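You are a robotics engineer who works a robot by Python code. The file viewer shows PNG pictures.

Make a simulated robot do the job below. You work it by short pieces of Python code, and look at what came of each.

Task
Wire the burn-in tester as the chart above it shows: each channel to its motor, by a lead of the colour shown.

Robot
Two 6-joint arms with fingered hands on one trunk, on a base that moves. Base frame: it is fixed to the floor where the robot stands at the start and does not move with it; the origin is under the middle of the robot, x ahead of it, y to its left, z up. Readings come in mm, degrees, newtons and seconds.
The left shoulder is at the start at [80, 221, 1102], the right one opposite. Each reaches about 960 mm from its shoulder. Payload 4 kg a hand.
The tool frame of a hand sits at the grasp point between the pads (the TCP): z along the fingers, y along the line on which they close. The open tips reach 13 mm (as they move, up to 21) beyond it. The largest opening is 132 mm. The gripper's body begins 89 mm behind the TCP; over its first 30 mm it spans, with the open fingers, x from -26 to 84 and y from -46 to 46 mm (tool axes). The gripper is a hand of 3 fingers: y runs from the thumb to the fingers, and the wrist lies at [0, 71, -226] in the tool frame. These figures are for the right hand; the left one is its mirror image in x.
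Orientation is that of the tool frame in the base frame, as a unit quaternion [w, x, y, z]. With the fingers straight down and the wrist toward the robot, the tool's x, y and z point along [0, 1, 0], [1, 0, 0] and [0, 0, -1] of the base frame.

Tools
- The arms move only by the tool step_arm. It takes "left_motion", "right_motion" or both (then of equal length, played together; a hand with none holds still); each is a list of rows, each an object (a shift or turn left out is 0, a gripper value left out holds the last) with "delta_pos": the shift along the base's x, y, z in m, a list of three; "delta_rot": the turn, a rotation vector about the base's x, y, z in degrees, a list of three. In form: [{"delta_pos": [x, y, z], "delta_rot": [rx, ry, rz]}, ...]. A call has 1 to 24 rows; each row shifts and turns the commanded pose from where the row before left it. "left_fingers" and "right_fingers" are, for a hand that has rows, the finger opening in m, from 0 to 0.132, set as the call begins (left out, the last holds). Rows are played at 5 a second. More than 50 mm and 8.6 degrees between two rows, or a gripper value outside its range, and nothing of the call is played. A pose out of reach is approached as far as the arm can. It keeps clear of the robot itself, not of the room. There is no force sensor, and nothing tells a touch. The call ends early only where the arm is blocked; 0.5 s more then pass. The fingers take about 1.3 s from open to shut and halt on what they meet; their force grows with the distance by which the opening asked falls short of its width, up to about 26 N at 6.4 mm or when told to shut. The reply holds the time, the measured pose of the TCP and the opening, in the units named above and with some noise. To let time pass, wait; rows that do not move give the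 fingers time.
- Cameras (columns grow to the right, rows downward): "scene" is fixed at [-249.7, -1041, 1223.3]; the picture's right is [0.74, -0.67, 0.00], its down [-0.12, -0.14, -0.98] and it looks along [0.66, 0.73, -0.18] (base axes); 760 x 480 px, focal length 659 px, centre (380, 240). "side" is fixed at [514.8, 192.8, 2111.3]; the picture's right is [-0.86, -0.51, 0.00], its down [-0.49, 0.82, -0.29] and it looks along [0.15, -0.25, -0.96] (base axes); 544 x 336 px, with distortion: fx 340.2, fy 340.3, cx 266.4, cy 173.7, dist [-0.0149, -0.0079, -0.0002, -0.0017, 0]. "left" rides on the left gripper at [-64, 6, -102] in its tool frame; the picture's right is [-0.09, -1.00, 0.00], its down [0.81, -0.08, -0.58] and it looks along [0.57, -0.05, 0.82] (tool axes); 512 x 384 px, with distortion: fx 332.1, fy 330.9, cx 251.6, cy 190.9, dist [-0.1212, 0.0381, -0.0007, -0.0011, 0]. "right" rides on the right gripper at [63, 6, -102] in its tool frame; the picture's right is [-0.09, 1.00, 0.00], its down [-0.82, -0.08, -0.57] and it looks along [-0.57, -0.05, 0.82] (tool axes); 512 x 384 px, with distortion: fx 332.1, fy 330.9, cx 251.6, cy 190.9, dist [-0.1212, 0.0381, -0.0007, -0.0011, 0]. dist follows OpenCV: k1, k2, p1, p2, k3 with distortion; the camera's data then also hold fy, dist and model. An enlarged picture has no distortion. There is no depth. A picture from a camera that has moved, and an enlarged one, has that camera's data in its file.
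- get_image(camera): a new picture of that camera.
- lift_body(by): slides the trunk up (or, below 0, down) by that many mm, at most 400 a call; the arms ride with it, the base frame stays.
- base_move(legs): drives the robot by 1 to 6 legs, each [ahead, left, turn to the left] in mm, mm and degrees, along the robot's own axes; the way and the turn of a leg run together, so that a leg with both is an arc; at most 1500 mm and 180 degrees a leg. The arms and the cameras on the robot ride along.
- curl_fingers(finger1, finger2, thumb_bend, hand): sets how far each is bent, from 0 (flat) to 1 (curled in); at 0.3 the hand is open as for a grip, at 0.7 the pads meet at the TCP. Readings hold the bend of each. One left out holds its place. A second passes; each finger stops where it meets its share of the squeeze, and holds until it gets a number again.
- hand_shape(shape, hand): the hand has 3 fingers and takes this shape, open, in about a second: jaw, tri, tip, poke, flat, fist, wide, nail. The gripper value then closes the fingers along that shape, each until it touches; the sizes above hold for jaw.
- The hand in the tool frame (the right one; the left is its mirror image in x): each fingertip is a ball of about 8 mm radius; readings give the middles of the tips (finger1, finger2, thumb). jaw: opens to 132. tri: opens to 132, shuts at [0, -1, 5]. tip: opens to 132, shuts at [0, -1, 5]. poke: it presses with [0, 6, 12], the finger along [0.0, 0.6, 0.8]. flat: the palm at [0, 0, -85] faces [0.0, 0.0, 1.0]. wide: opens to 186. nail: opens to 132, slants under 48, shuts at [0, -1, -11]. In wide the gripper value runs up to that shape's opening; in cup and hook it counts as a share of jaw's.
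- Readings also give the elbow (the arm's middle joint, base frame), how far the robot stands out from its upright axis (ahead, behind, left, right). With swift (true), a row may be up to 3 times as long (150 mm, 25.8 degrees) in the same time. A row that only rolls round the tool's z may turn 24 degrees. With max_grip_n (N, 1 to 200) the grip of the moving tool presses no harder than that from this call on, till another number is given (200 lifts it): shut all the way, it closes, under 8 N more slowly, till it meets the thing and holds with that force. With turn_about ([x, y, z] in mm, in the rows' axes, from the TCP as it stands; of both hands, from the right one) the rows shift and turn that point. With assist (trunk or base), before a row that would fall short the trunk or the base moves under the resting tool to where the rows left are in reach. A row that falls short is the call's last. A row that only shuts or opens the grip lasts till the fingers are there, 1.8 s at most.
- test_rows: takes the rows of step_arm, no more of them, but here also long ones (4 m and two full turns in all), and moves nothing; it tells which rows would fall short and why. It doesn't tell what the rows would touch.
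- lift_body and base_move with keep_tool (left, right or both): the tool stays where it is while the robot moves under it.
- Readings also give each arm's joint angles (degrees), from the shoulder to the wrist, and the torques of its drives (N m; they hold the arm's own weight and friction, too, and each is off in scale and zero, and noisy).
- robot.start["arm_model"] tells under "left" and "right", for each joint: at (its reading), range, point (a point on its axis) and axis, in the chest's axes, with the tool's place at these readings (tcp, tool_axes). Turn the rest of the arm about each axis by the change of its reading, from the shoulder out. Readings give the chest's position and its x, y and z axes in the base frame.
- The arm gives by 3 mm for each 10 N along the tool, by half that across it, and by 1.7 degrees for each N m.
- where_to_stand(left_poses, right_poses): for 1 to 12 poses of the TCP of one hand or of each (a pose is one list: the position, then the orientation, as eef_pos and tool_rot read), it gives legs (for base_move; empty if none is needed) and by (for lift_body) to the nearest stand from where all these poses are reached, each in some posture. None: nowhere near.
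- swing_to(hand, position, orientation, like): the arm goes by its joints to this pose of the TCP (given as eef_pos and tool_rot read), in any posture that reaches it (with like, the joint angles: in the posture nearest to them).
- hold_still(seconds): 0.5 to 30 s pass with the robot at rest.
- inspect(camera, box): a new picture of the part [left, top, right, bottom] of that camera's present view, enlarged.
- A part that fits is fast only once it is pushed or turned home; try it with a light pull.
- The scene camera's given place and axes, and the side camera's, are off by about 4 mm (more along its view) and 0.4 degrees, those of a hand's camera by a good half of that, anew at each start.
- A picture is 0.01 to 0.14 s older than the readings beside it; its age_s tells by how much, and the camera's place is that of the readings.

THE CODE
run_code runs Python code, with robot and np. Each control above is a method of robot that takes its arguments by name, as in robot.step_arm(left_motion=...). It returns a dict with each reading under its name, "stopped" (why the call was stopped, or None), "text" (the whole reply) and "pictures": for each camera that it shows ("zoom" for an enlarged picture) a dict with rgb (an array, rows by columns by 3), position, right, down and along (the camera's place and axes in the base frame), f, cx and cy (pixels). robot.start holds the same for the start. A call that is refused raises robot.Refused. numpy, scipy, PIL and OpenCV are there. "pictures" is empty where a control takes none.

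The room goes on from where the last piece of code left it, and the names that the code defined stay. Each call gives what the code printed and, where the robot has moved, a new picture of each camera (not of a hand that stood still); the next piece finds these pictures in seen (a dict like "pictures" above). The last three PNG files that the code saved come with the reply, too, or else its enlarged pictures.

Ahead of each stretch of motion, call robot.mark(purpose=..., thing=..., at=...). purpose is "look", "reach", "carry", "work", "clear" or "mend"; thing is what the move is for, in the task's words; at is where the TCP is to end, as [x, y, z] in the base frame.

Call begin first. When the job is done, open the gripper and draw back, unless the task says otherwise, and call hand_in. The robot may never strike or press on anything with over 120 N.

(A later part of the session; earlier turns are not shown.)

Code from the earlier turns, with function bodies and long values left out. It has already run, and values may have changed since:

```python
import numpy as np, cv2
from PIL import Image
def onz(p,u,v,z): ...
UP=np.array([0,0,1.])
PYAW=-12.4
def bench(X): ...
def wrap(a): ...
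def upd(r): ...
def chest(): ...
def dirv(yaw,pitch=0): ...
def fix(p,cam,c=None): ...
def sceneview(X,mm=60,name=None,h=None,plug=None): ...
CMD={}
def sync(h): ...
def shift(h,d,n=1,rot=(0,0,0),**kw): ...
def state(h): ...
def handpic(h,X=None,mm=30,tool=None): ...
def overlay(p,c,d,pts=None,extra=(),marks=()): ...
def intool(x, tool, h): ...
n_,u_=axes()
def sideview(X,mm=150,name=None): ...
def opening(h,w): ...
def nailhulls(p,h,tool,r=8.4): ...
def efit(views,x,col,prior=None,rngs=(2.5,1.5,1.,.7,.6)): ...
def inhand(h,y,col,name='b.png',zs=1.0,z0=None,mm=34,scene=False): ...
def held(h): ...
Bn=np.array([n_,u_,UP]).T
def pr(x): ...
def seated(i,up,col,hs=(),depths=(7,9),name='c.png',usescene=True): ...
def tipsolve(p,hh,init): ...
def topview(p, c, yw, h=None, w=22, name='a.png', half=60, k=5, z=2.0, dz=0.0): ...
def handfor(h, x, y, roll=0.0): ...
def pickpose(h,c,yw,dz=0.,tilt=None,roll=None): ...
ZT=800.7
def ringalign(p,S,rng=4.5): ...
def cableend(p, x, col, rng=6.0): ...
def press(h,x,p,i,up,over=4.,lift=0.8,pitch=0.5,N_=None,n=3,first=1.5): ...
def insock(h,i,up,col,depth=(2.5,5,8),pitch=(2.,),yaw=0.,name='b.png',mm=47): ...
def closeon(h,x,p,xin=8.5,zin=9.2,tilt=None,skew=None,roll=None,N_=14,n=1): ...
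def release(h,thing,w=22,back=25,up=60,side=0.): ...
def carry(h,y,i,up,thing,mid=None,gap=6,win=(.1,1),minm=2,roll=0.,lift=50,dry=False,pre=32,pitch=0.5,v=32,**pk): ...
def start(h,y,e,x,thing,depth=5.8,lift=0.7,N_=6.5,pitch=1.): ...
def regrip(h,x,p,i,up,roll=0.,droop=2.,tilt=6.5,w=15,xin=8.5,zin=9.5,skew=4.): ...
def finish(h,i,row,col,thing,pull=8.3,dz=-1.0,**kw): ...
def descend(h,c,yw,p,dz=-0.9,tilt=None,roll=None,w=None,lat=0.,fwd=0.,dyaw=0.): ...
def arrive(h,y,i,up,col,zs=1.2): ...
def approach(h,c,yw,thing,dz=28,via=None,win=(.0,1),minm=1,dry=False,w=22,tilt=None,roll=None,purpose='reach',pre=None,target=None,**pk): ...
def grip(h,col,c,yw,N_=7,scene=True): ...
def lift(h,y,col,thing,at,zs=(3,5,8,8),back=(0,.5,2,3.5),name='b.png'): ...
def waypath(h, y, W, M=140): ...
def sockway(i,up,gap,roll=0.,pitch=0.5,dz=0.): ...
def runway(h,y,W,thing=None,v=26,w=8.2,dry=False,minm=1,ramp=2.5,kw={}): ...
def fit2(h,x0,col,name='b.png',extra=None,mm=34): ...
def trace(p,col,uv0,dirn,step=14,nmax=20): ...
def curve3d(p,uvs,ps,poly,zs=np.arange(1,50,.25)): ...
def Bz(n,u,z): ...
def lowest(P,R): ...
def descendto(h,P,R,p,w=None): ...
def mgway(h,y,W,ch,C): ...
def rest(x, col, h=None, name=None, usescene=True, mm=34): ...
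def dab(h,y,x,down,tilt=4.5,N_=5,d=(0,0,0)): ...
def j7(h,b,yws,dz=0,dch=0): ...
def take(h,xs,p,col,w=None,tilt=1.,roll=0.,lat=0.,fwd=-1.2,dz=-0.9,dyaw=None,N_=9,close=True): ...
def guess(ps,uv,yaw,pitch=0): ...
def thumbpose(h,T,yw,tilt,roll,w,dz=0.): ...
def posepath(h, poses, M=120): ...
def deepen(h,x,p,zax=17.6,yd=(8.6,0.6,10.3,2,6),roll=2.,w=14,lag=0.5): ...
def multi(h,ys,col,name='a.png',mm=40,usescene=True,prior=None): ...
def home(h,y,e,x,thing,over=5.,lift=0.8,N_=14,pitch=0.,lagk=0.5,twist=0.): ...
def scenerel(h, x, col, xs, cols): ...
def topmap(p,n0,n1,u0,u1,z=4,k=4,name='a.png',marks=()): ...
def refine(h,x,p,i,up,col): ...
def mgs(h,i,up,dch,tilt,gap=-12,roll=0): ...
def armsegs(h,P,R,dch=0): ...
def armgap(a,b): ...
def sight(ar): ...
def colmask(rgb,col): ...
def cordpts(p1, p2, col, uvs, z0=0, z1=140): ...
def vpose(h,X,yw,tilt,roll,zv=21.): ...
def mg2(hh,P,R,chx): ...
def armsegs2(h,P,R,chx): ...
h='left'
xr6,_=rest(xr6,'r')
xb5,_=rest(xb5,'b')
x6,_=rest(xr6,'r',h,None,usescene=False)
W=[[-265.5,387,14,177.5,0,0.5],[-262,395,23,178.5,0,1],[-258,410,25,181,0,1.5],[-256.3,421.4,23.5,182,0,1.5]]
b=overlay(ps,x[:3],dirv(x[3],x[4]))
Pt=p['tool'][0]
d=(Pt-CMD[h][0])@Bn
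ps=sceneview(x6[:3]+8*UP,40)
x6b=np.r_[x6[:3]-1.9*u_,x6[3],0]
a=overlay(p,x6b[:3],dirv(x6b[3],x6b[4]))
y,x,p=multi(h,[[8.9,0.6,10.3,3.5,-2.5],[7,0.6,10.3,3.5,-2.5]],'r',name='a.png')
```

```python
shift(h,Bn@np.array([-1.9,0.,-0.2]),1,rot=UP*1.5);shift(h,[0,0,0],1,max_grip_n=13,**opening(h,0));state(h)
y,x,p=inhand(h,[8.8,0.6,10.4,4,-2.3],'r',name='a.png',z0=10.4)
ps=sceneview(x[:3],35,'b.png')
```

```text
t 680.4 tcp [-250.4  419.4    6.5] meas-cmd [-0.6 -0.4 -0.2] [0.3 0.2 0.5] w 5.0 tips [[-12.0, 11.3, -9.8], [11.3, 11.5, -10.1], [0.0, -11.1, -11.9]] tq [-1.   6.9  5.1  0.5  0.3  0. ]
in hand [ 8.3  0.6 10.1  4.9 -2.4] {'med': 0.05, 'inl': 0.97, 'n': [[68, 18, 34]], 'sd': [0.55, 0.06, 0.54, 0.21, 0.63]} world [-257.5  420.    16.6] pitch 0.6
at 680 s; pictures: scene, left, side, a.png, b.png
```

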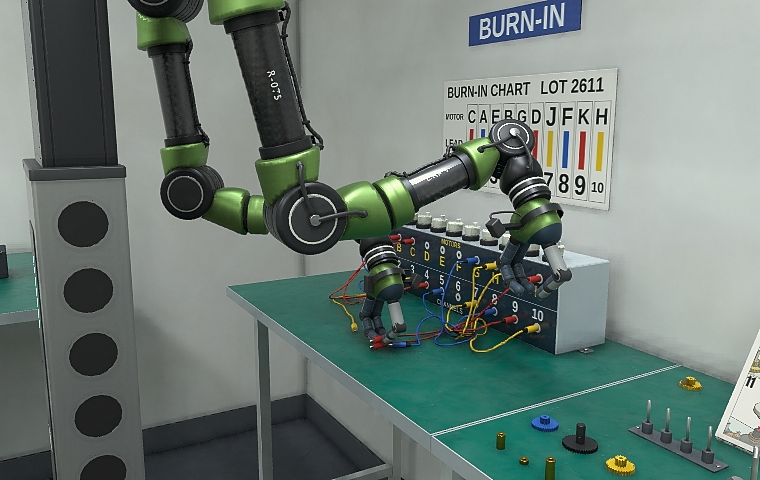

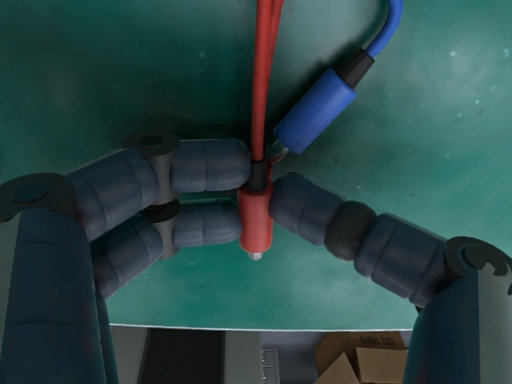

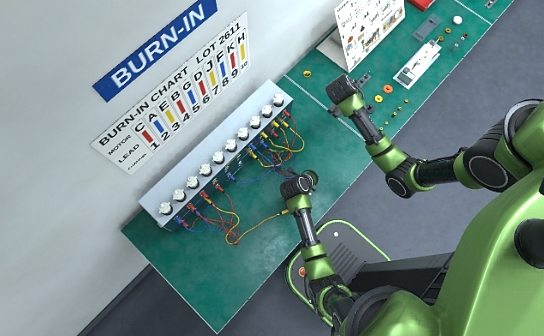

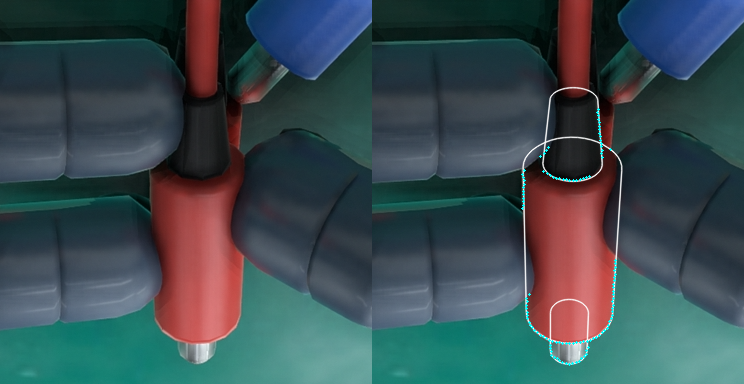

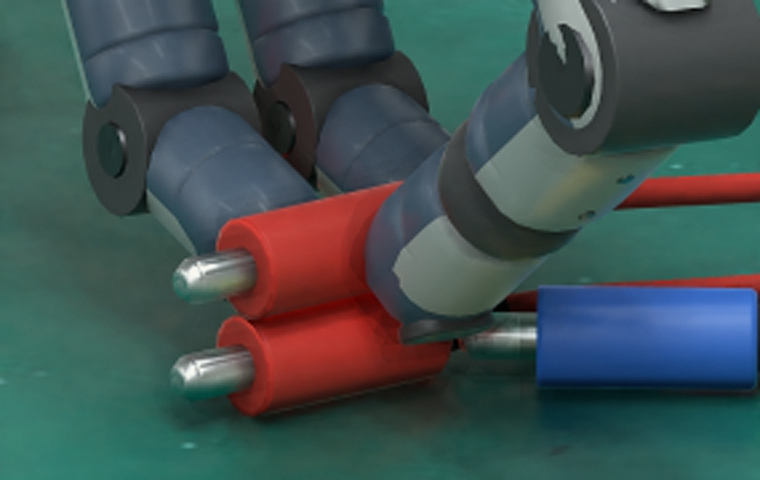

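```python
ch,C=chest()
y=np.array([8.4,0.6,10.4,4.9,-2.4])
W=[[-255,416,23,182,1,1],[-243,388,27,160,0,-5],[-215,348,29,126,0,-15],[-177,318,33,88,0,-20],[-140,306,46,50,0,-14],[-104,309,60,20,0,-5],sockway(6,0,30,dz=13),sockway(6,0,8)]
print(mgway(h,y,W,ch,C));runway(h,y,W,dry=True)
ps=sceneview(Bz(-80,330,35),110);pt=sideview(Bz(-80,340,30),130)
Image.fromarray(ps['rgb']).save('a.png');Image.fromarray(pt['rgb']).save('b.png')
```

```text
[(42, -72, 112), (26, -88, 95), (11, -103, 65), (4, -110, 23), (0, -114, -21), (4, -110, -52), (18, -96, -66), (24, -90, -64)]
margins [ 76.4  69.7  42.4 126.    0.5  71.5] |J6|min 68.0 elbow z 1088.0 hand low 37 panel 14 q end [-25.6  32.6  44.4 -38.  -91.  -64. ]
28 rows; J6 [-68.0, -84.0, -96.0, -104.0, -109.0, -112.0, -114.0, -113.0, -107.0, -98.0, -91.0] J4 [87.0, 85.0, 83.0, 82.0, 84.0, 84.0, 80.0, 74.0, 67.0, 59.0, 44.0] J7 [114.0, 101.0, 83.0, 65.0, 42.0, 14.0, -16.0, -42.0, -59.0, -67.0, -64.0]
at 680 s; pictures: a.png, b.png
```

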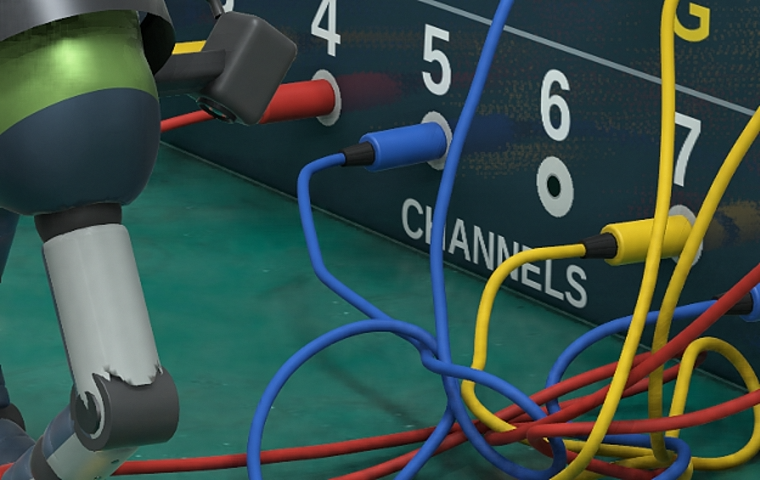

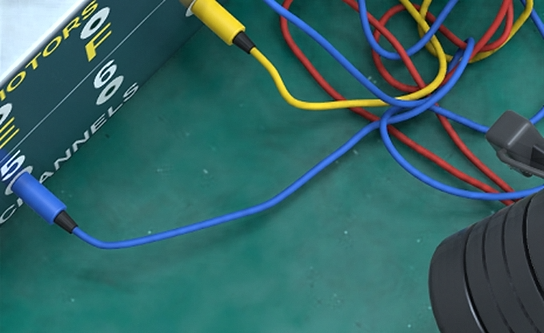

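```python
W=[[-255,416,23,182,1,1],[-243,388,27,160,0,-7],[-215,348,30,126,0,-19],[-177,318,35,88,0,-26],[-140,306,48,50,0,-23],[-104,309,61,20,0,-11],sockway(6,0,30,dz=13,roll=-1.5),sockway(6,0,8)]
print(mgway(h,y,W,ch,C))
runway(h,y,W,'red lead for channel 6',v=20,w=7.5)
y,e,p,x=arrive(h,y,6,0,'r')
```

```text
[(42, -72, 112), (26, -88, 96), (12, -102, 67), (9, -105, 25), (7, -107, -21), (7, -107, -53), (19, -95, -67), (24, -90, -64)]
margins [ 74.4  69.1  42.4 126.    6.2  70.5] |J6|min 68.0 elbow z 1088.0 hand low 33 panel 14 q end [-25.6  32.6  44.4 -38.  -91.  -64. ]
t 687.7 tcp [-35.3 315.5  26.1] meas-cmd [ 1.1  1.  -2. ] [0.2 0.1 0.3] w 4.8 tips [[-12.0, 11.3, -9.8], [11.3, 11.5, -10.1], [0.0, -11.1, -11.9]] tq [-1.2 14.8  4.5 -0.3  0.1  0.1]
held True
hole r 3.18 40 pose off [ 0.8 -0.1  1. ] ring [9.26, 0.18, -0.22] 105 depth by ring -0.9
hand  in hand [ 8.   0.4 10.4  4.8 -2.4] tip-socket [-7.8 -0.  -1.3] yaw 0.2 pitch 0.2 0.05 0.96 [[69, 16, 37]]
joint in hand [ 7.9  0.4 10.4  4.8 -2.4] tip-socket [-7.8 -0.  -1.2] yaw 0.3 pitch 0.2 0.05 0.96 [[69, 16, 37], [0, 0, 0]]
bias [ 0.7 -0.1 -1.3]
at 688 s; pictures: scene, left, side, b.png
```

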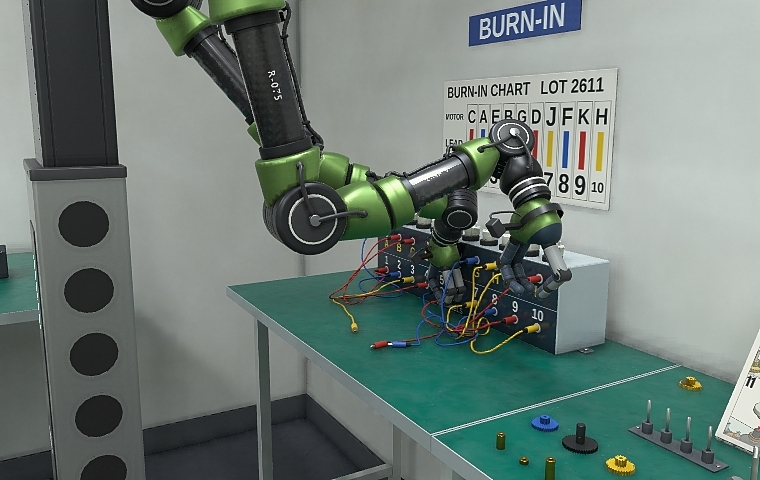

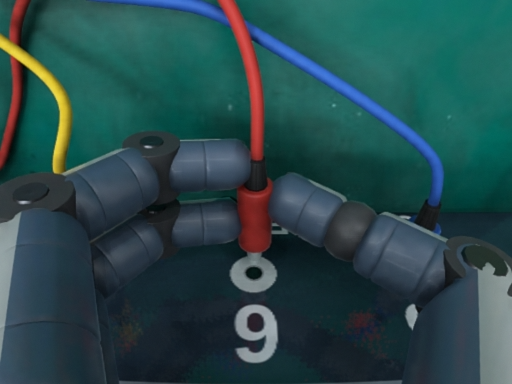

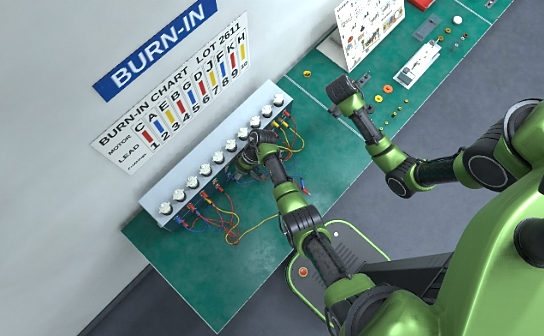

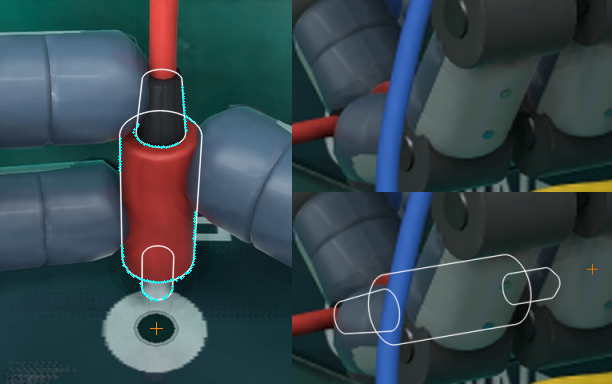

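```python
home(h,y,e,x,'red lead for channel 6',over=5.3,lagk=0.3,pitch=1.5,lift=1.3)
x,e,p=insock(h,6,0,'r',depth=[7,9],pitch=(1,))
xs_,es_=seated(6,0,'r',[h],usescene=False)
```

```text
t 689.3 tcp [-17.7 313.8  26.3] meas-cmd [-4.4 -1.1 -3.1] [0.2 0.3 0.4] w 4.9 tips [[-12.0, 11.3, -9.8], [11.3, 11.5, -10.1], [0.0, -11.1, -11.9]] tq [ 2.5 20.7  7.  -1.1  2.3  1.2]
boot end not found None [272.2 155.1]
face-socket [-0.1 -0.  -0. ] yaw -0.2 pitch 1.4 in hand [ 6.9  0.2 10.6  4.4 -2.4] axis over tips [ 1.6  0.3 -1. ] 0.06 0.92 [[50, 0, 40]] ring 14 off [ 0.4 -1.5  0.5]
6 0 r face-socket [ 0.1 -0.1  0.1] yaw -0.1 pitch 1.6 0.05 0.98 [[51, 0, 39]]
at 689 s; pictures: scene, left, side, b.png, c.png
```

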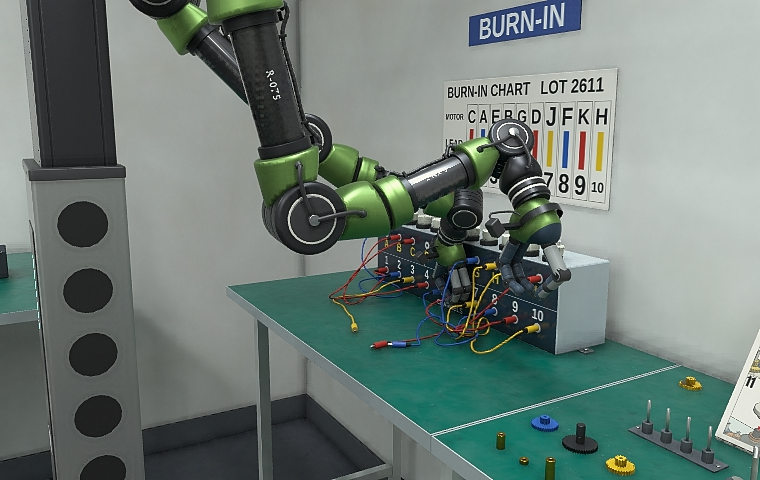

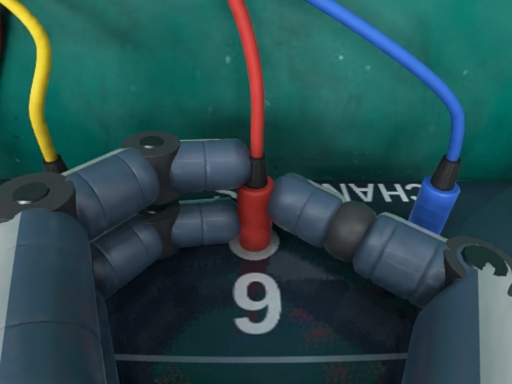

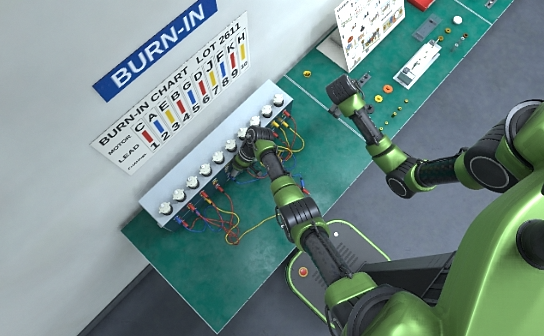

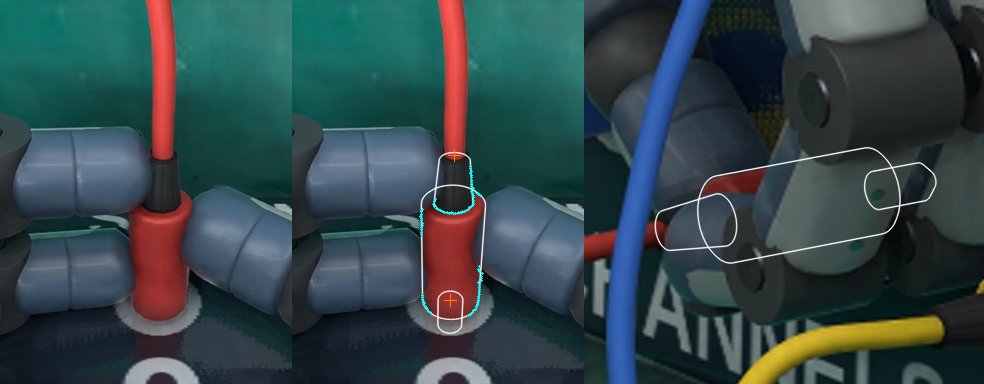

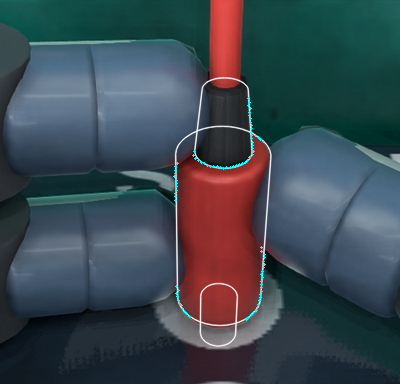

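```python
x,e,p=finish(h,6,0,'r','red lead for channel 6',pull=7,dz=-2,back=42,up=40,w=18,side=-20)
xs_,es_=seated(6,0,'r',[h])
ps=sceneview(Bz(-140,370,30),190,'a.png');pt=sideview(Bz(-170,400,10),150,'b.png')
xr6,_=rest(xr6,'r');xb5,_=rest(xb5,'b')
```

```text
t 690.2 tcp [-18.2 314.3  26.1] meas-cmd [ 2.1 -0.5 -1.3] [0.  0.1 0.4] w 4.9 tips [[-12.0, 11.3, -9.8], [11.3, 11.5, -10.1], [0.0, -11.1, -11.9]] tq [-1.6 14.7  4.6  0.   0.1  0.1]
boot end not found None [254.1 156.8]
face-socket [-0.2 -0.1 -0. ] yaw 0.3 pitch 1.4 in hand [ 7.6  0.3 10.8  4.8 -2.6] axis over tips [ 1.9  0.5 -0.8] 0.06 0.96 [[53, 0, 36]] ring 15 off [0.7 1.5 0.7]
t 691.8 tcp [-58.9 293.1  67.6] meas-cmd [ 2.4 -1.7  0.2] [0.  0.1 0.4] w 19.1 tips [[-11.9, 16.9, -10.9], [11.4, 16.9, -10.5], [0.0, -20.0, -12.6]] tq [-1.2 12.1  5.5 -0.3 -0.   0. ]
6 0 r face-socket [0.2 0.  0.3] yaw 1.2 pitch 0.5 0.05 0.99 [[25, 0, 16], [122, 0, 38]]
[-256.2  419.3    6.1] yaw -174.7 pitch 0.3 0.08 0.87 [[146, 48, 15]] [0.29, 0.31, 0.14, 0.49, 0.29]
[-224.   435.4    6.1] yaw 146.5 pitch 0.4 0.07 0.91 [[100, 17, 54]] [0.34, 0.31, 0.16, 1.25, 0.47]
at 692 s; pictures: scene, left, side, c.png, a.png, b.png
```

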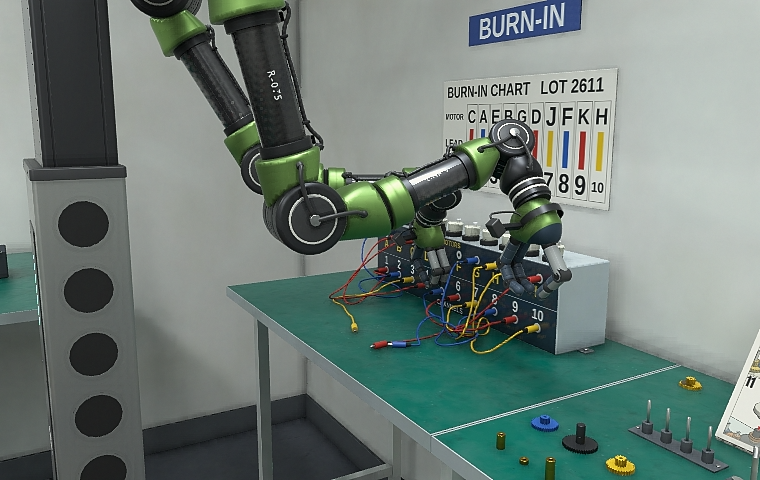

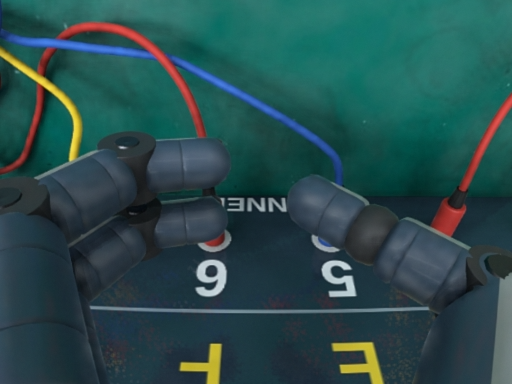

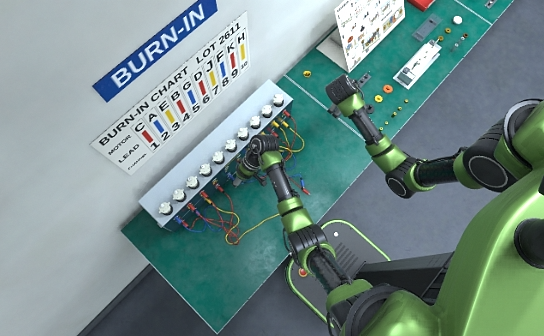

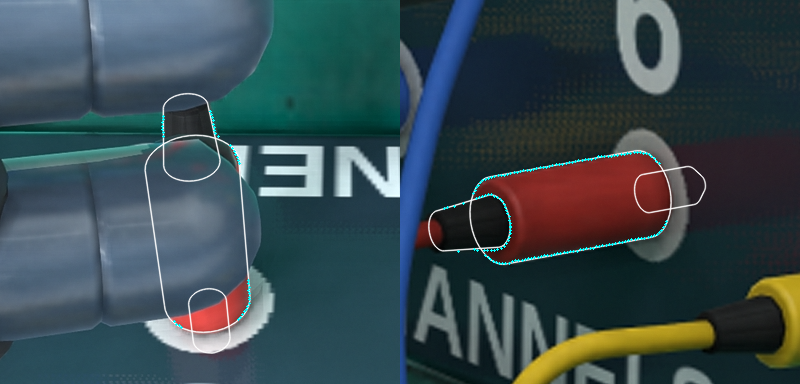

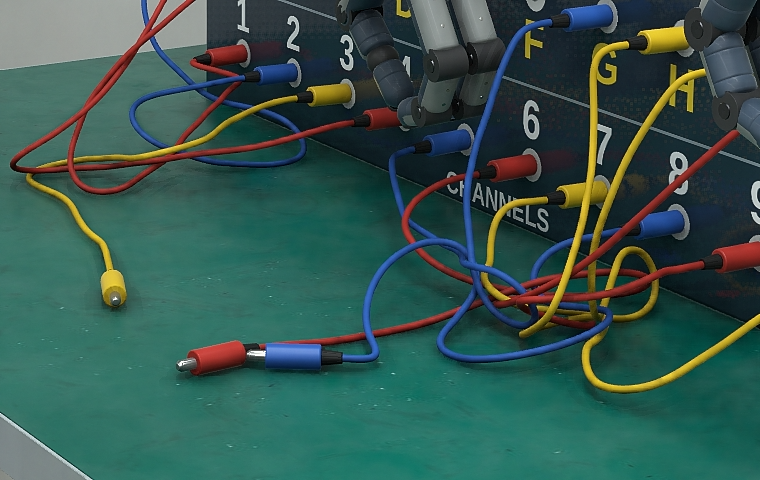

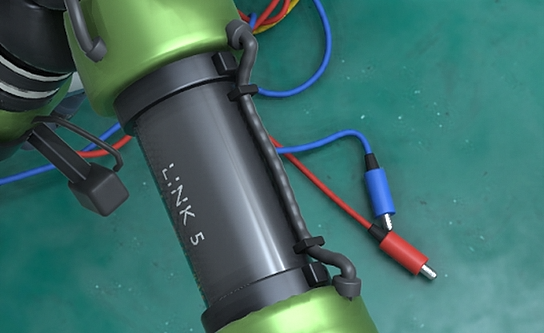

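```python
ch,C=chest();print(bench(ch),ch)
y=np.array([8.4,0.6,10.4,4.9,-2.4])
WD=[[-224,435,23,152,1,1],[-235,390,27,145,0,-7],[-215,345,32,120,0,-19],[-180,300,50,88,0,-22],[-145,255,85,55,0,-20],[-105,215,120,22,0,-10],sockway(4,1,30,dz=3),sockway(4,1,8)]
for dch in (0,40,80,120):
    print(dch,mgway(h,y,WD,ch+UP*dch,C),[mgs(h,i,1,dch,2.5,gap=-12) for i in (4,5,6)],j7(h,(-256,420),[185],dch=dch),j7(h,(-247,299),[-100,66,246],dch=dch))
tg=pickpose(h,xr6[:3],xr6[3]-2,26,1,1)
via=[Bz(-120,285,110),Bz(-230,330,130),Bz(-250,415,85)]
approach(h,xr6[:3],xr6[3]-2,'red lead for motor D',dz=26,via=via,tilt=1,roll=1,dry=True,win=(0.08,.93))
```

```text
[-633.6  362.5  663.9] [ 188.3  -33.2 1461.9]
0 [(25, -89, 87), (19, -95, 84), (10, -104, 61), (2, -112, 22), (-1, -116, -23), (0, -114, -67), (12, -102, -89), (14, -100, -88)] [(15, 72), (12, 68), (10, 60)] [(185, (119, -63, 51))] [(-100, (-154, -47, 17)), (66, (5, -124, -9)), (246, (-178, -45, -6))]
40 [(31, -83, 82), (25, -89, 80), (17, -97, 59), (9, -105, 21), (4, -110, -22), (6, -108, -63), (17, -97, -84), (19, -95, -83)] [(20, 65), (17, 60), (16, 52)] [(185, (115, -58, 56))] [(-100, (-152, -40, 19)), (66, (4, -117, -2)), (246, (-179, -38, -7))]
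80 [(37, -77, 76), (32, -82, 76), (24, -90, 57), (16, -98, 21), (11, -103, -20), (12, -102, -60), (22, -92, -80), (24, -90, -79)] [(26, 57), (23, 51), (23, 40)] [(185, (109, -52, 62))] [(-100, (-148, -34, 23)), (66, (4, -108, 6)), (246, (-179, -31, -7))]
120 [(27, -67, 67), (39, -75, 70), (32, -82, 55), (24, -90, 21), (18, -96, -19), (18, -96, -57), (28, -86, -75), (30, -84, -74)] [(32, 45), (31, 37), None] [(185, (101, -45, 53))] [(-100, (-143, -27, 28)), (66, (4, -98, 16)), (246, (-179, -24, -7))]
margins [ 67.1  51.   35.3 125.6  15.6  50.4] |J6|min 68.0 elbow z 1086.0 hand low 60 panel 41 q end [-34.1  -1.3  91.7  33.1 -68.5 121.6]
[[-59.0, 293.0, 70.0], [-92.0, 295.0, 86.0], [-127.0, 305.0, 98.0], [-162.0, 323.0, 104.0], [-193.0, 345.0, 103.0], [-217.0, 368.0, 92.0], [-235.0, 391.0, 75.0], [-246.0, 410.0, 52.0], [-249.0, 418.0, 26.0]] 29
at 692 s; pictures: none, as the robot has not moved
```

```python
robot.mark(purpose='clear',thing='red lead for channel 6',at=(CMD[h][0]+80*UP).round().tolist())
upd(robot.lift_body(by=80));sync('left');sync('right');ch,C=chest();print(ch)
via=[Bz(-130,290,150),Bz(-235,340,135),Bz(-250,415,85)]
approach(h,xr6[:3],xr6[3]-2,'red lead for motor D',dz=26,via=via,tilt=1,roll=1,win=(0.04,.93),w=18)
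x6,p=rest(xr6,'r',h,None,usescene=False);xb,_=rest(xb5,'b',h,None,usescene=False)
p2=handpic(h,X=Bz(-235,420,5),mm=60)
topmap(p2,-290,-170,370,480,z=6,k=5,name='a.png')
```

```text
[ 186.4  -32.  1540.1]
margins [ 68.3  53.1  45.7 126.7  16.8  59.4] |J6|min 57.0 elbow z 1164.0 hand low 60 panel 43 q end [-34.1   1.8  74.9  37.3 -57.2 112.6]
t 699.9 tcp [-249.4  419.1   24.5] meas-cmd [-0.5  0.7  0.7] [-0.   0.2 -0.2] w 19.1 tips [[-11.9, 16.9, -10.9], [11.4, 16.9, -10.5], [0.0, -20.0, -12.6]] tq [-1.1  7.1  4.7  0.4  0.3 -0.1]
[-253.9  418.1    6.1] yaw -175.6 pitch -0.5 0.06 0.99 [[138, 25, 53]] [0.13, 0.03, 0.18, 0.17, 0.56]
[-221.8  434.1    6.3] yaw 146.5 pitch -1.0 0.08 0.97 [[155, 26, 42]] [0.12, 0.05, 0.26, 0.48, 1.15]
at 700 s; pictures: scene, right, left, side, a.png
```

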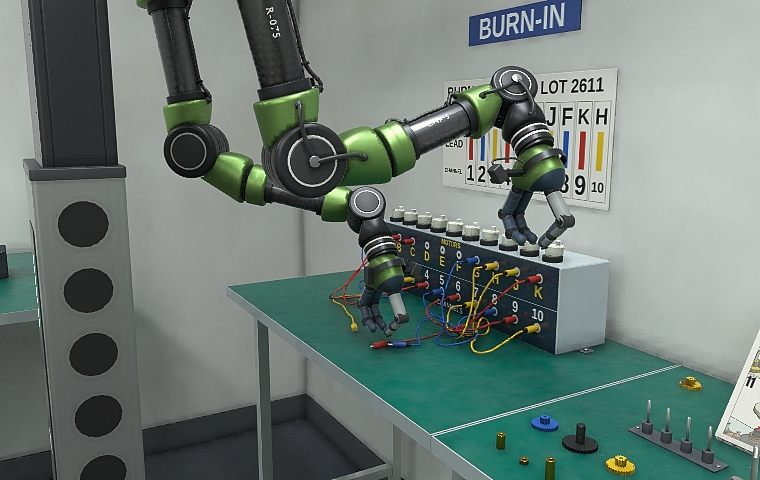

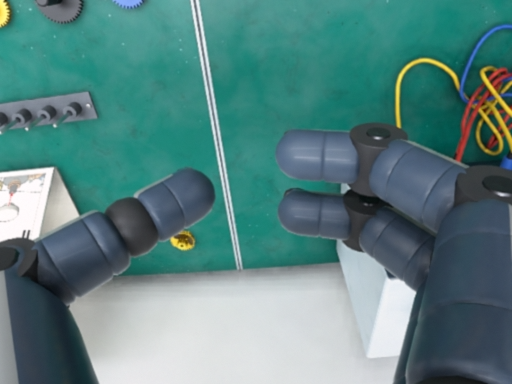

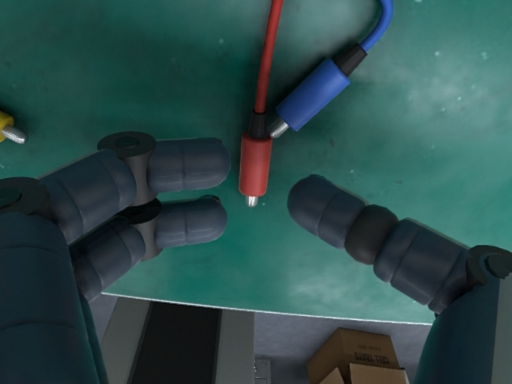

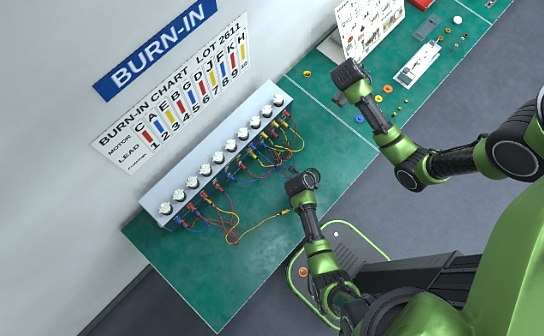

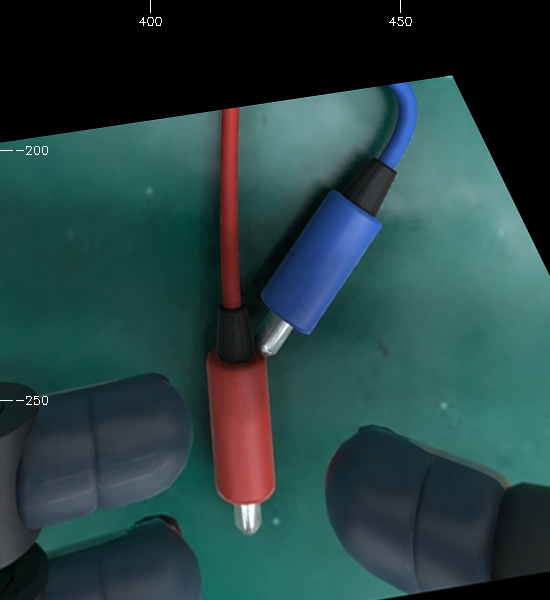

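```python
y,x,p=take(h,x6,p,'r',w=19,tilt=1,roll=1,lat=0.,dz=-1.1,fwd=-0.2,N_=7)
```

```text
margins [ 73.1  67.8  65.5 124.1  57.8  60.2] |J6|min 54.0 elbow z 1168.0 hand low 33 panel 157 q end [-33.6   3.8  67.5  39.9 -53.8 107.3]
t 701.4 tcp [-247.1  418.5   -2.7] meas-cmd [-0.7  1.2  0.6] [-0.   0.2  0.2] w 19.3 tips [[-11.9, 16.9, -10.9], [11.4, 16.9, -10.5], [-0.2, -18.7, -11.5]] tq [-0.2  6.3  4.4  0.3  0.4 -0.1]
[-253.6  418.8    6. ] yaw -175.7 pitch -0.1 0.06 0.98 [[130, 17, 39]] [0.15, 0.04, 0.17, 0.2, 0.48]
before [ 8.  -1.4  8.1  1.8 -1.1]
t 702.6 tcp [-246.4  418.3   -1.5] meas-cmd [-0.   0.9  1.8] [-0.   0.2  0.2] w 5.5 tips [[-11.9, 9.9, -10.8], [12.1, 10.1, -9.8], [-0.3, -10.6, -13.1]] tq [-1.4  6.8  3.9  0.2  0.1  0.1]
in hand [ 7.6  1.3  8.5  7.1 -1.2] {'med': 0.06, 'inl': 0.96, 'n': [[59, 17, 23]], 'sd': [0.63, 0.08, 0.69, 0.31, 0.66]} world [-253.4  420.7    6.1] pitch -0.2
at 703 s; pictures: scene, left, side, c.png, a.png
```

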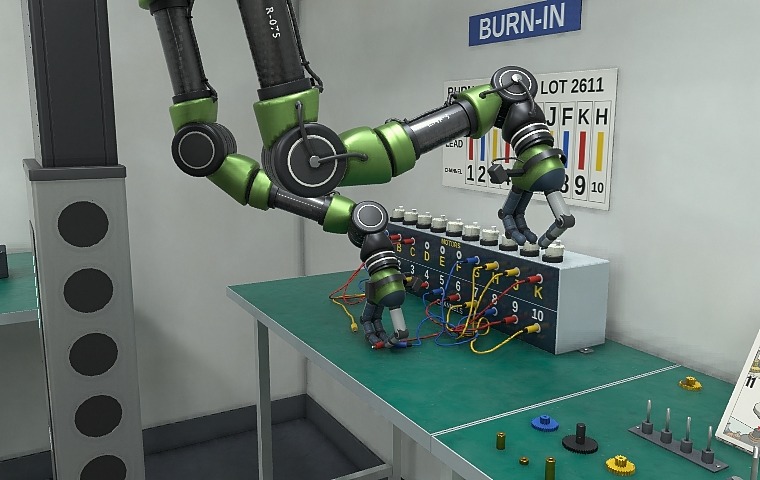

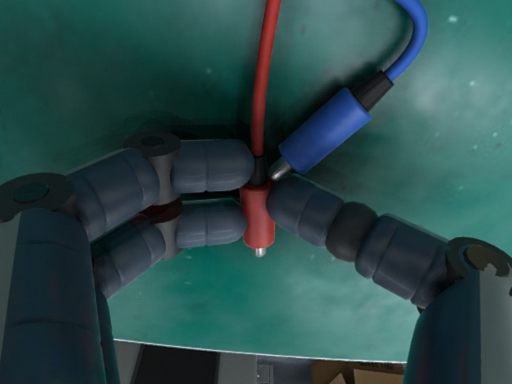

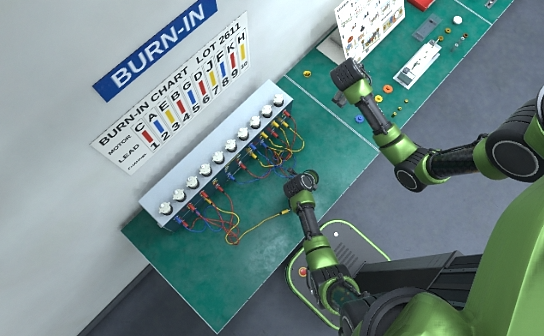

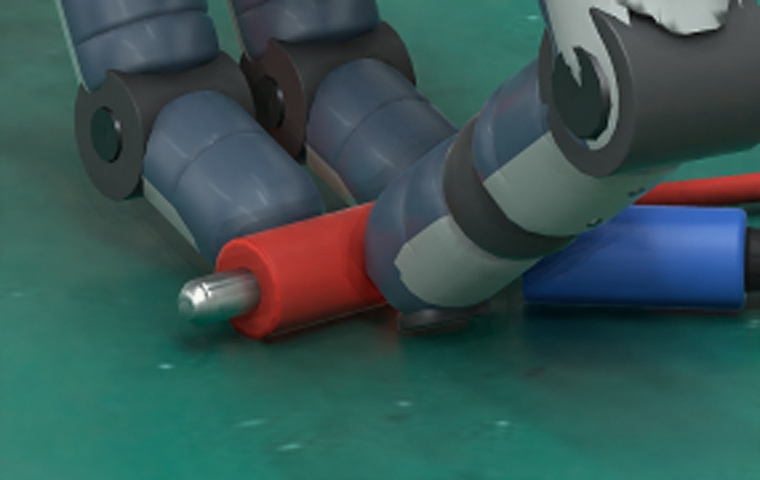

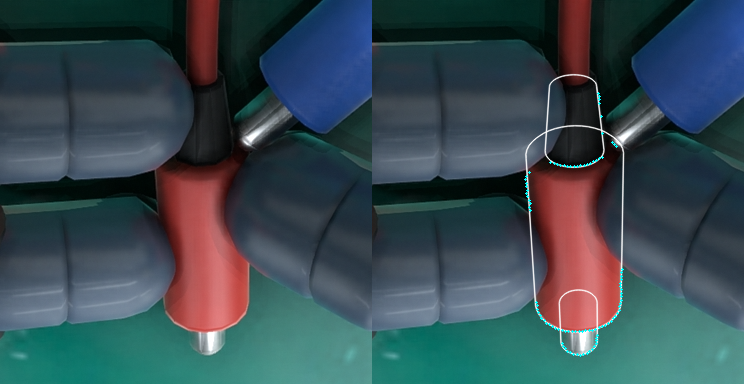

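```python
xb,_=rest(xb,'b',h,None,usescene=False);bb=bench(xb[:3]);yb=wrap(xb[3]-PYAW)
y[2]=8.3
W=[[-253.6,419.6,13,186,0,1],[-249,420.5,22,181,0,1],[-235,427,25.5,166,0,1],[bb[0]-0.5,bb[1],23.5,yb+7,0,1.5]]
runway(h,y,W,'red lead for motor D',v=10,w=7,ramp=1.5)
y,x,p=inhand(h,y,'r',name=None,z0=8.1)
ps=sceneview(xb[:3]+8*UP,40)
xbs,_=rest(xb5,'b')
print('lying in tool',intool(xb,p['tool'],h),'held',y)
a=overlay(p,xb[:3],dirv(xb[3],xb[4]))
Image.fromarray(np.hstack([p['rgb'][:,70:-70],a[:,70:-70]])).save('a.png');Image.fromarray(ps['rgb']).save('b.png')
```

```text
[-220.4  435.3    6.5] yaw 146.0 pitch -2.0 0.07 0.96 [[153, 14, 44]] [0.15, 0.07, 0.25, 0.62, 1.17]
margins [ 74.5  69.4  50.3 120.5  37.5  68.5] |J6|min 54.0 elbow z 1170.0 hand low 33 panel 131 q end [-30.9  17.2  52.3  42.9 -77.5  74.6]
t 704.7 tcp [-213.8  438.6   15.4] meas-cmd [0.4 0.1 0.4] [-0.   0.1  0.3] w 5.3 tips [[-11.9, 9.9, -10.8], [12.1, 10.1, -9.8], [0.3, -11.3, -12.3]] tq [-1.2 10.9  4.7  0.5 -0.  -0.1]
held True
in hand [ 8.3  1.5  7.2  6.9 -0.2] {'med': 0.06, 'inl': 0.99, 'n': [[64, 21, 37]], 'sd': [0.37, 0.28, 0.52, 0.22, 0.62]} world [-223.2  435.2   23.4] pitch 0.9
[-220.2  433.3    8. ] yaw 141.6 pitch 9.6 0.09 0.88 [[13, 0, 20]] [75.21, 55.03, 35.27, 495.35, 181.72]
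lying in tool [ 5.6 -0.5 -9.6 -0.2 -2.9] held [ 8.3  1.5  7.2  6.9 -0.2]
at 705 s; pictures: scene, left, side, a.png, b.png
```

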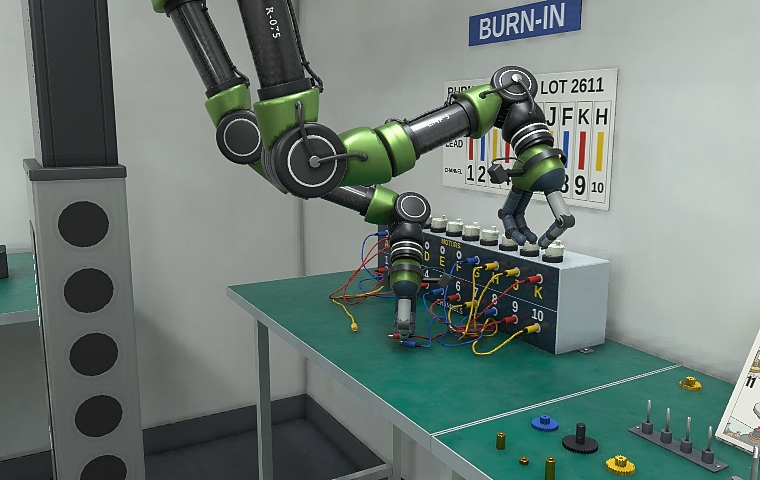

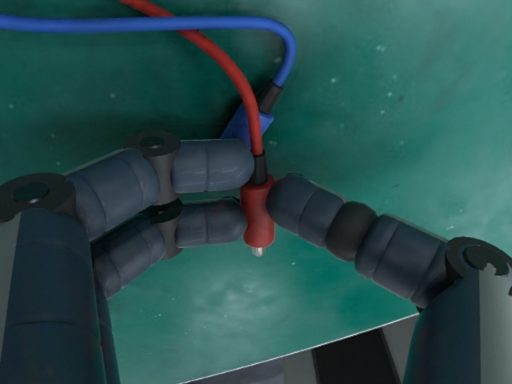

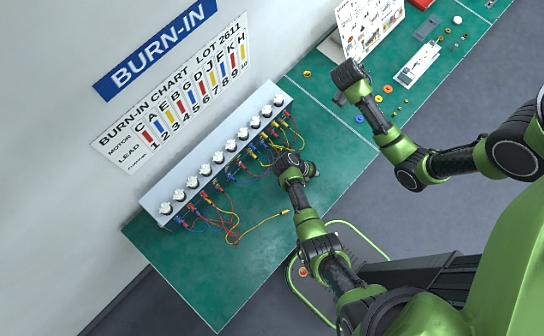

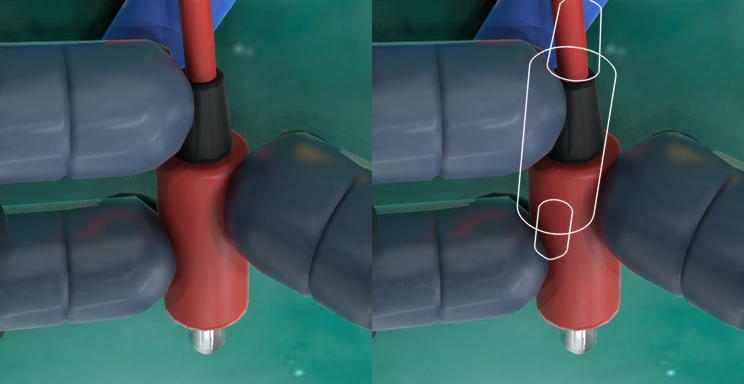

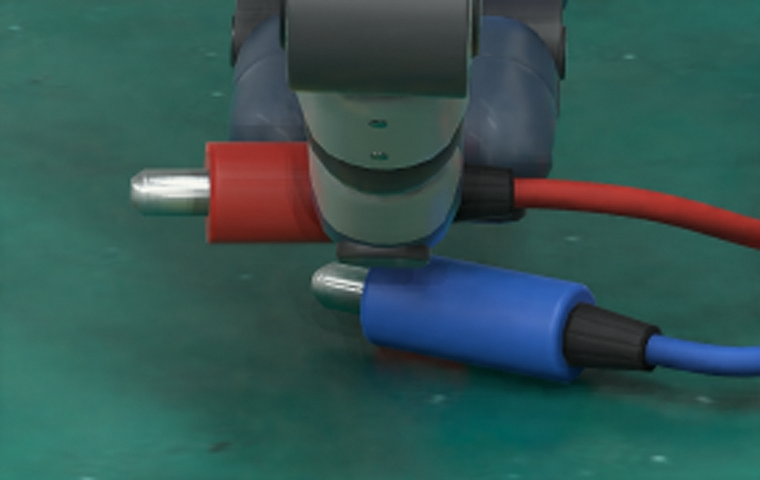

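```python
g=onz(ps,470,318,ZT+6);print(bench(g))
ph=handpic(h,X=g,mm=34)
res=[]
for yw in (112,120,128):
    x0=np.r_[g,PYAW+yw,0];x0[2]=ZT+6
    pr=lambda x:[(x[2]-ZT-(6*np.cos(np.radians(x[4]))+12.3*abs(np.sin(np.radians(x[4])))))/0.12]
    try:
        xx,E,q=efit([(ps,[])],x0,'b',prior=pr,rngs=(3,2.5,1.5,1,.6));print(bench(xx[:3]),wrap(xx[3]-PYAW),xx[4],q['inl'],q['n']);res.append((sum(q['n'][0])*q['inl'],xx))
    except ValueError: pass
xbs=max(res,key=lambda t:t[0])[1]
xh=xbs.copy();xh[:3]+=2.2*n_-1.3*u_
try:
    xh2,E,q=efit([(ph,nailhulls(ph,h,ph['tool'],8.2))],xh,'b',prior=lambda x:[(x[2]-ZT-6.1)/0.1,x[4]/0.5,wrap(x[3]-xbs[3])/1.5],rngs=(2.5,1.5,1,.6));print('hand',bench(xh2[:3]),wrap(xh2[3]-PYAW),q['inl'],q['n'])
except ValueError: xh2=xh
Image.fromarray(np.hstack([overlay(ph,xh2[:3],dirv(xh2[3],xh2[4]))[:,60:-60],overlay(ps,xbs[:3],dirv(xbs[3],xbs[4]))[96:480,260:700]])).save('a.png')
```

```text
[-204.8  440.7    8.7]
[-203.2  440.2    8.7] 118.8437914152234 -1.3972360947465199e-05 0.99 [[128, 25, 45]]
[-203.2  440.2    8.7] 118.74915087960375 -0.05318370588558545 0.99 [[127, 25, 44]]
[-203.2  440.2    8.7] 118.76481669422952 -0.037985912652776455 0.99 [[127, 25, 45]]
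hand [-202.6  439.5    8.8] 118.59444423922804 0.99 [[56, 0, 42]]
at 705 s; pictures: a.png
```

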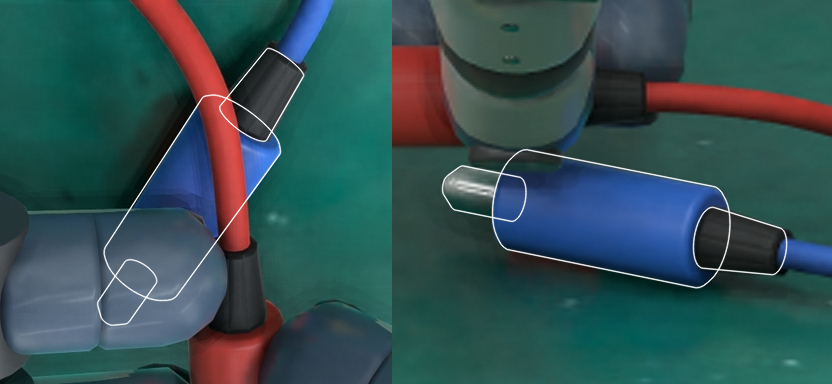

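```python
ps2=sceneview(Bz(-175,440,10),70,'a.png');pf=robot.get_image(camera=h)['pictures'][h];pf=fix(pf,h)
Image.fromarray(cv2.resize(pf['rgb'][:200,:400],None,fx=2,fy=2,interpolation=cv2.INTER_CUBIC)).save('b.png')
print(cordpts(pf,ps2,'b',[(60,24),(120,25),(185,23),(240,22),(285,35),(288,62)],z0=0,z1=60))
print(cordpts(pf,ps2,'r',[(150,10),(205,44),(235,72),(251,105)],z0=0,z1=40))
```

```text
[[[-145.1, 421.8, 27.2]], [[-152.4, 431.2, 18.0], [-153.2, 440.8, 43.8]], [[-161.0, 445.4, 12.1], [-158.8, 453.6, 51.5], [-158.4, 455.4, 59.8]], [[-169.2, 458.6, 7.5], [-162.9, 462.2, 55.6]], [[-176.7, 468.5, 13.2], [-167.4, 467.6, 57.1]], [[-187.0, 466.1, 5.9], [-175.6, 466.3, 44.7]]]
[[[-152.6, 437.2, 6.9]], [[-168.9, 447.3, 12.7]], [[-179.5, 451.1, 17.6]], [[-188.7, 451.1, 20.8]]]
at 705 s; pictures: a.png, b.png
```

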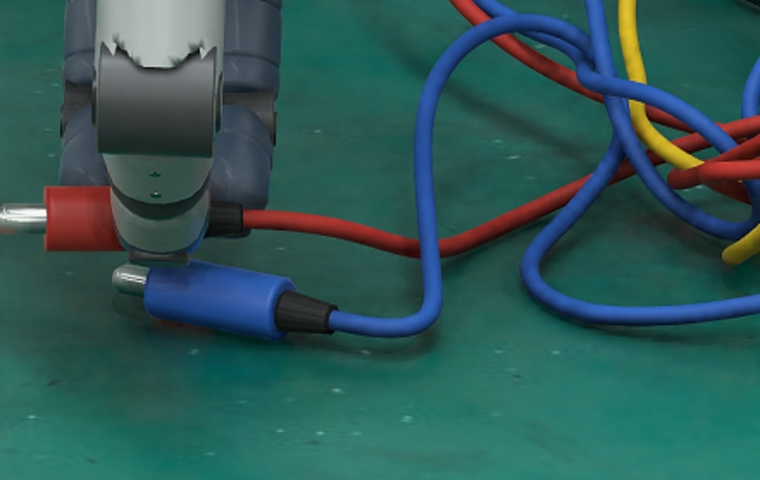

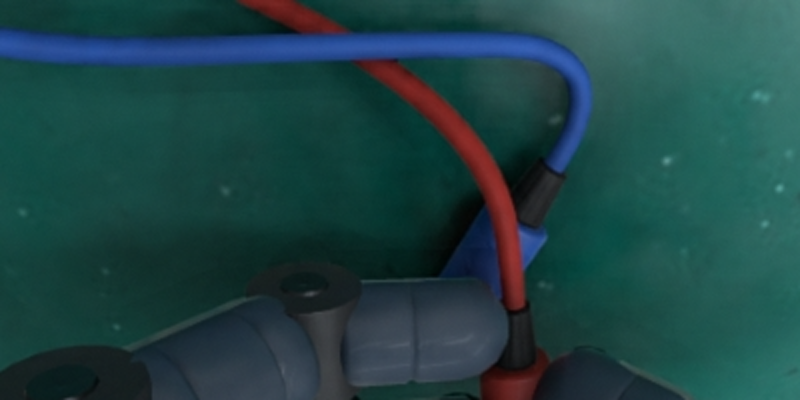

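```python
xb=xh2.copy();c=bench(xb[:3]+dirv(xb[3])*4)
W=[[-214,434.5,22.5,143,0.5,1.5],[c[0],c[1],21,130,0,1.5]]
runway(h,y,W,'red lead for motor D',v=9,w=8,ramp=1.2)
y,x,p=inhand(h,y,'r',name=None,z0=7.1)
ps=sceneview(xb[:3]+8*UP,40)
print('lying in tool',intool(xb,p['tool'],h),'held',y)
a=overlay(p,xb[:3],dirv(xb[3],xb[4]))
Image.fromarray(np.hstack([p['rgb'][:,70:-70],a[:,70:-70]])).save('a.png');Image.fromarray(overlay(ps,xbs[:3],dirv(xbs[3],xbs[4]))).save('b.png')
```

```text
margins [ 75.7  83.9  33.9 121.5  29.7  99.4] |J6|min 77.0 elbow z 1195.0 hand low 51 panel 106 q end [-31.3  27.3  35.9  37.  -85.3  53.9]
t 706.2 tcp [-199.6  442.8   14.7] meas-cmd [-0.7  0.6  1. ] [ 0.3 -0.1  0.1] w 5.3 tips [[-11.9, 9.9, -10.8], [12.1, 10.1, -9.8], [0.3, -11.3, -12.3]] tq [-0.9 13.   3.9  0.4 -0.2 -0.1]
held True
in hand [8.4 1.5 7.  6.9 0.3] {'med': 0.05, 'inl': 0.98, 'n': [[58, 21, 24]], 'sd': [0.29, 0.52, 0.66, 0.27, 0.65]} world [-205.6  437.4   21.9] pitch 0.6
lying in tool [ 4.9 -0.3 -8.8 -4.7 -0.1] held [8.4 1.5 7.  6.9 0.3]
at 706 s; pictures: scene, left, side, a.png, b.png
```

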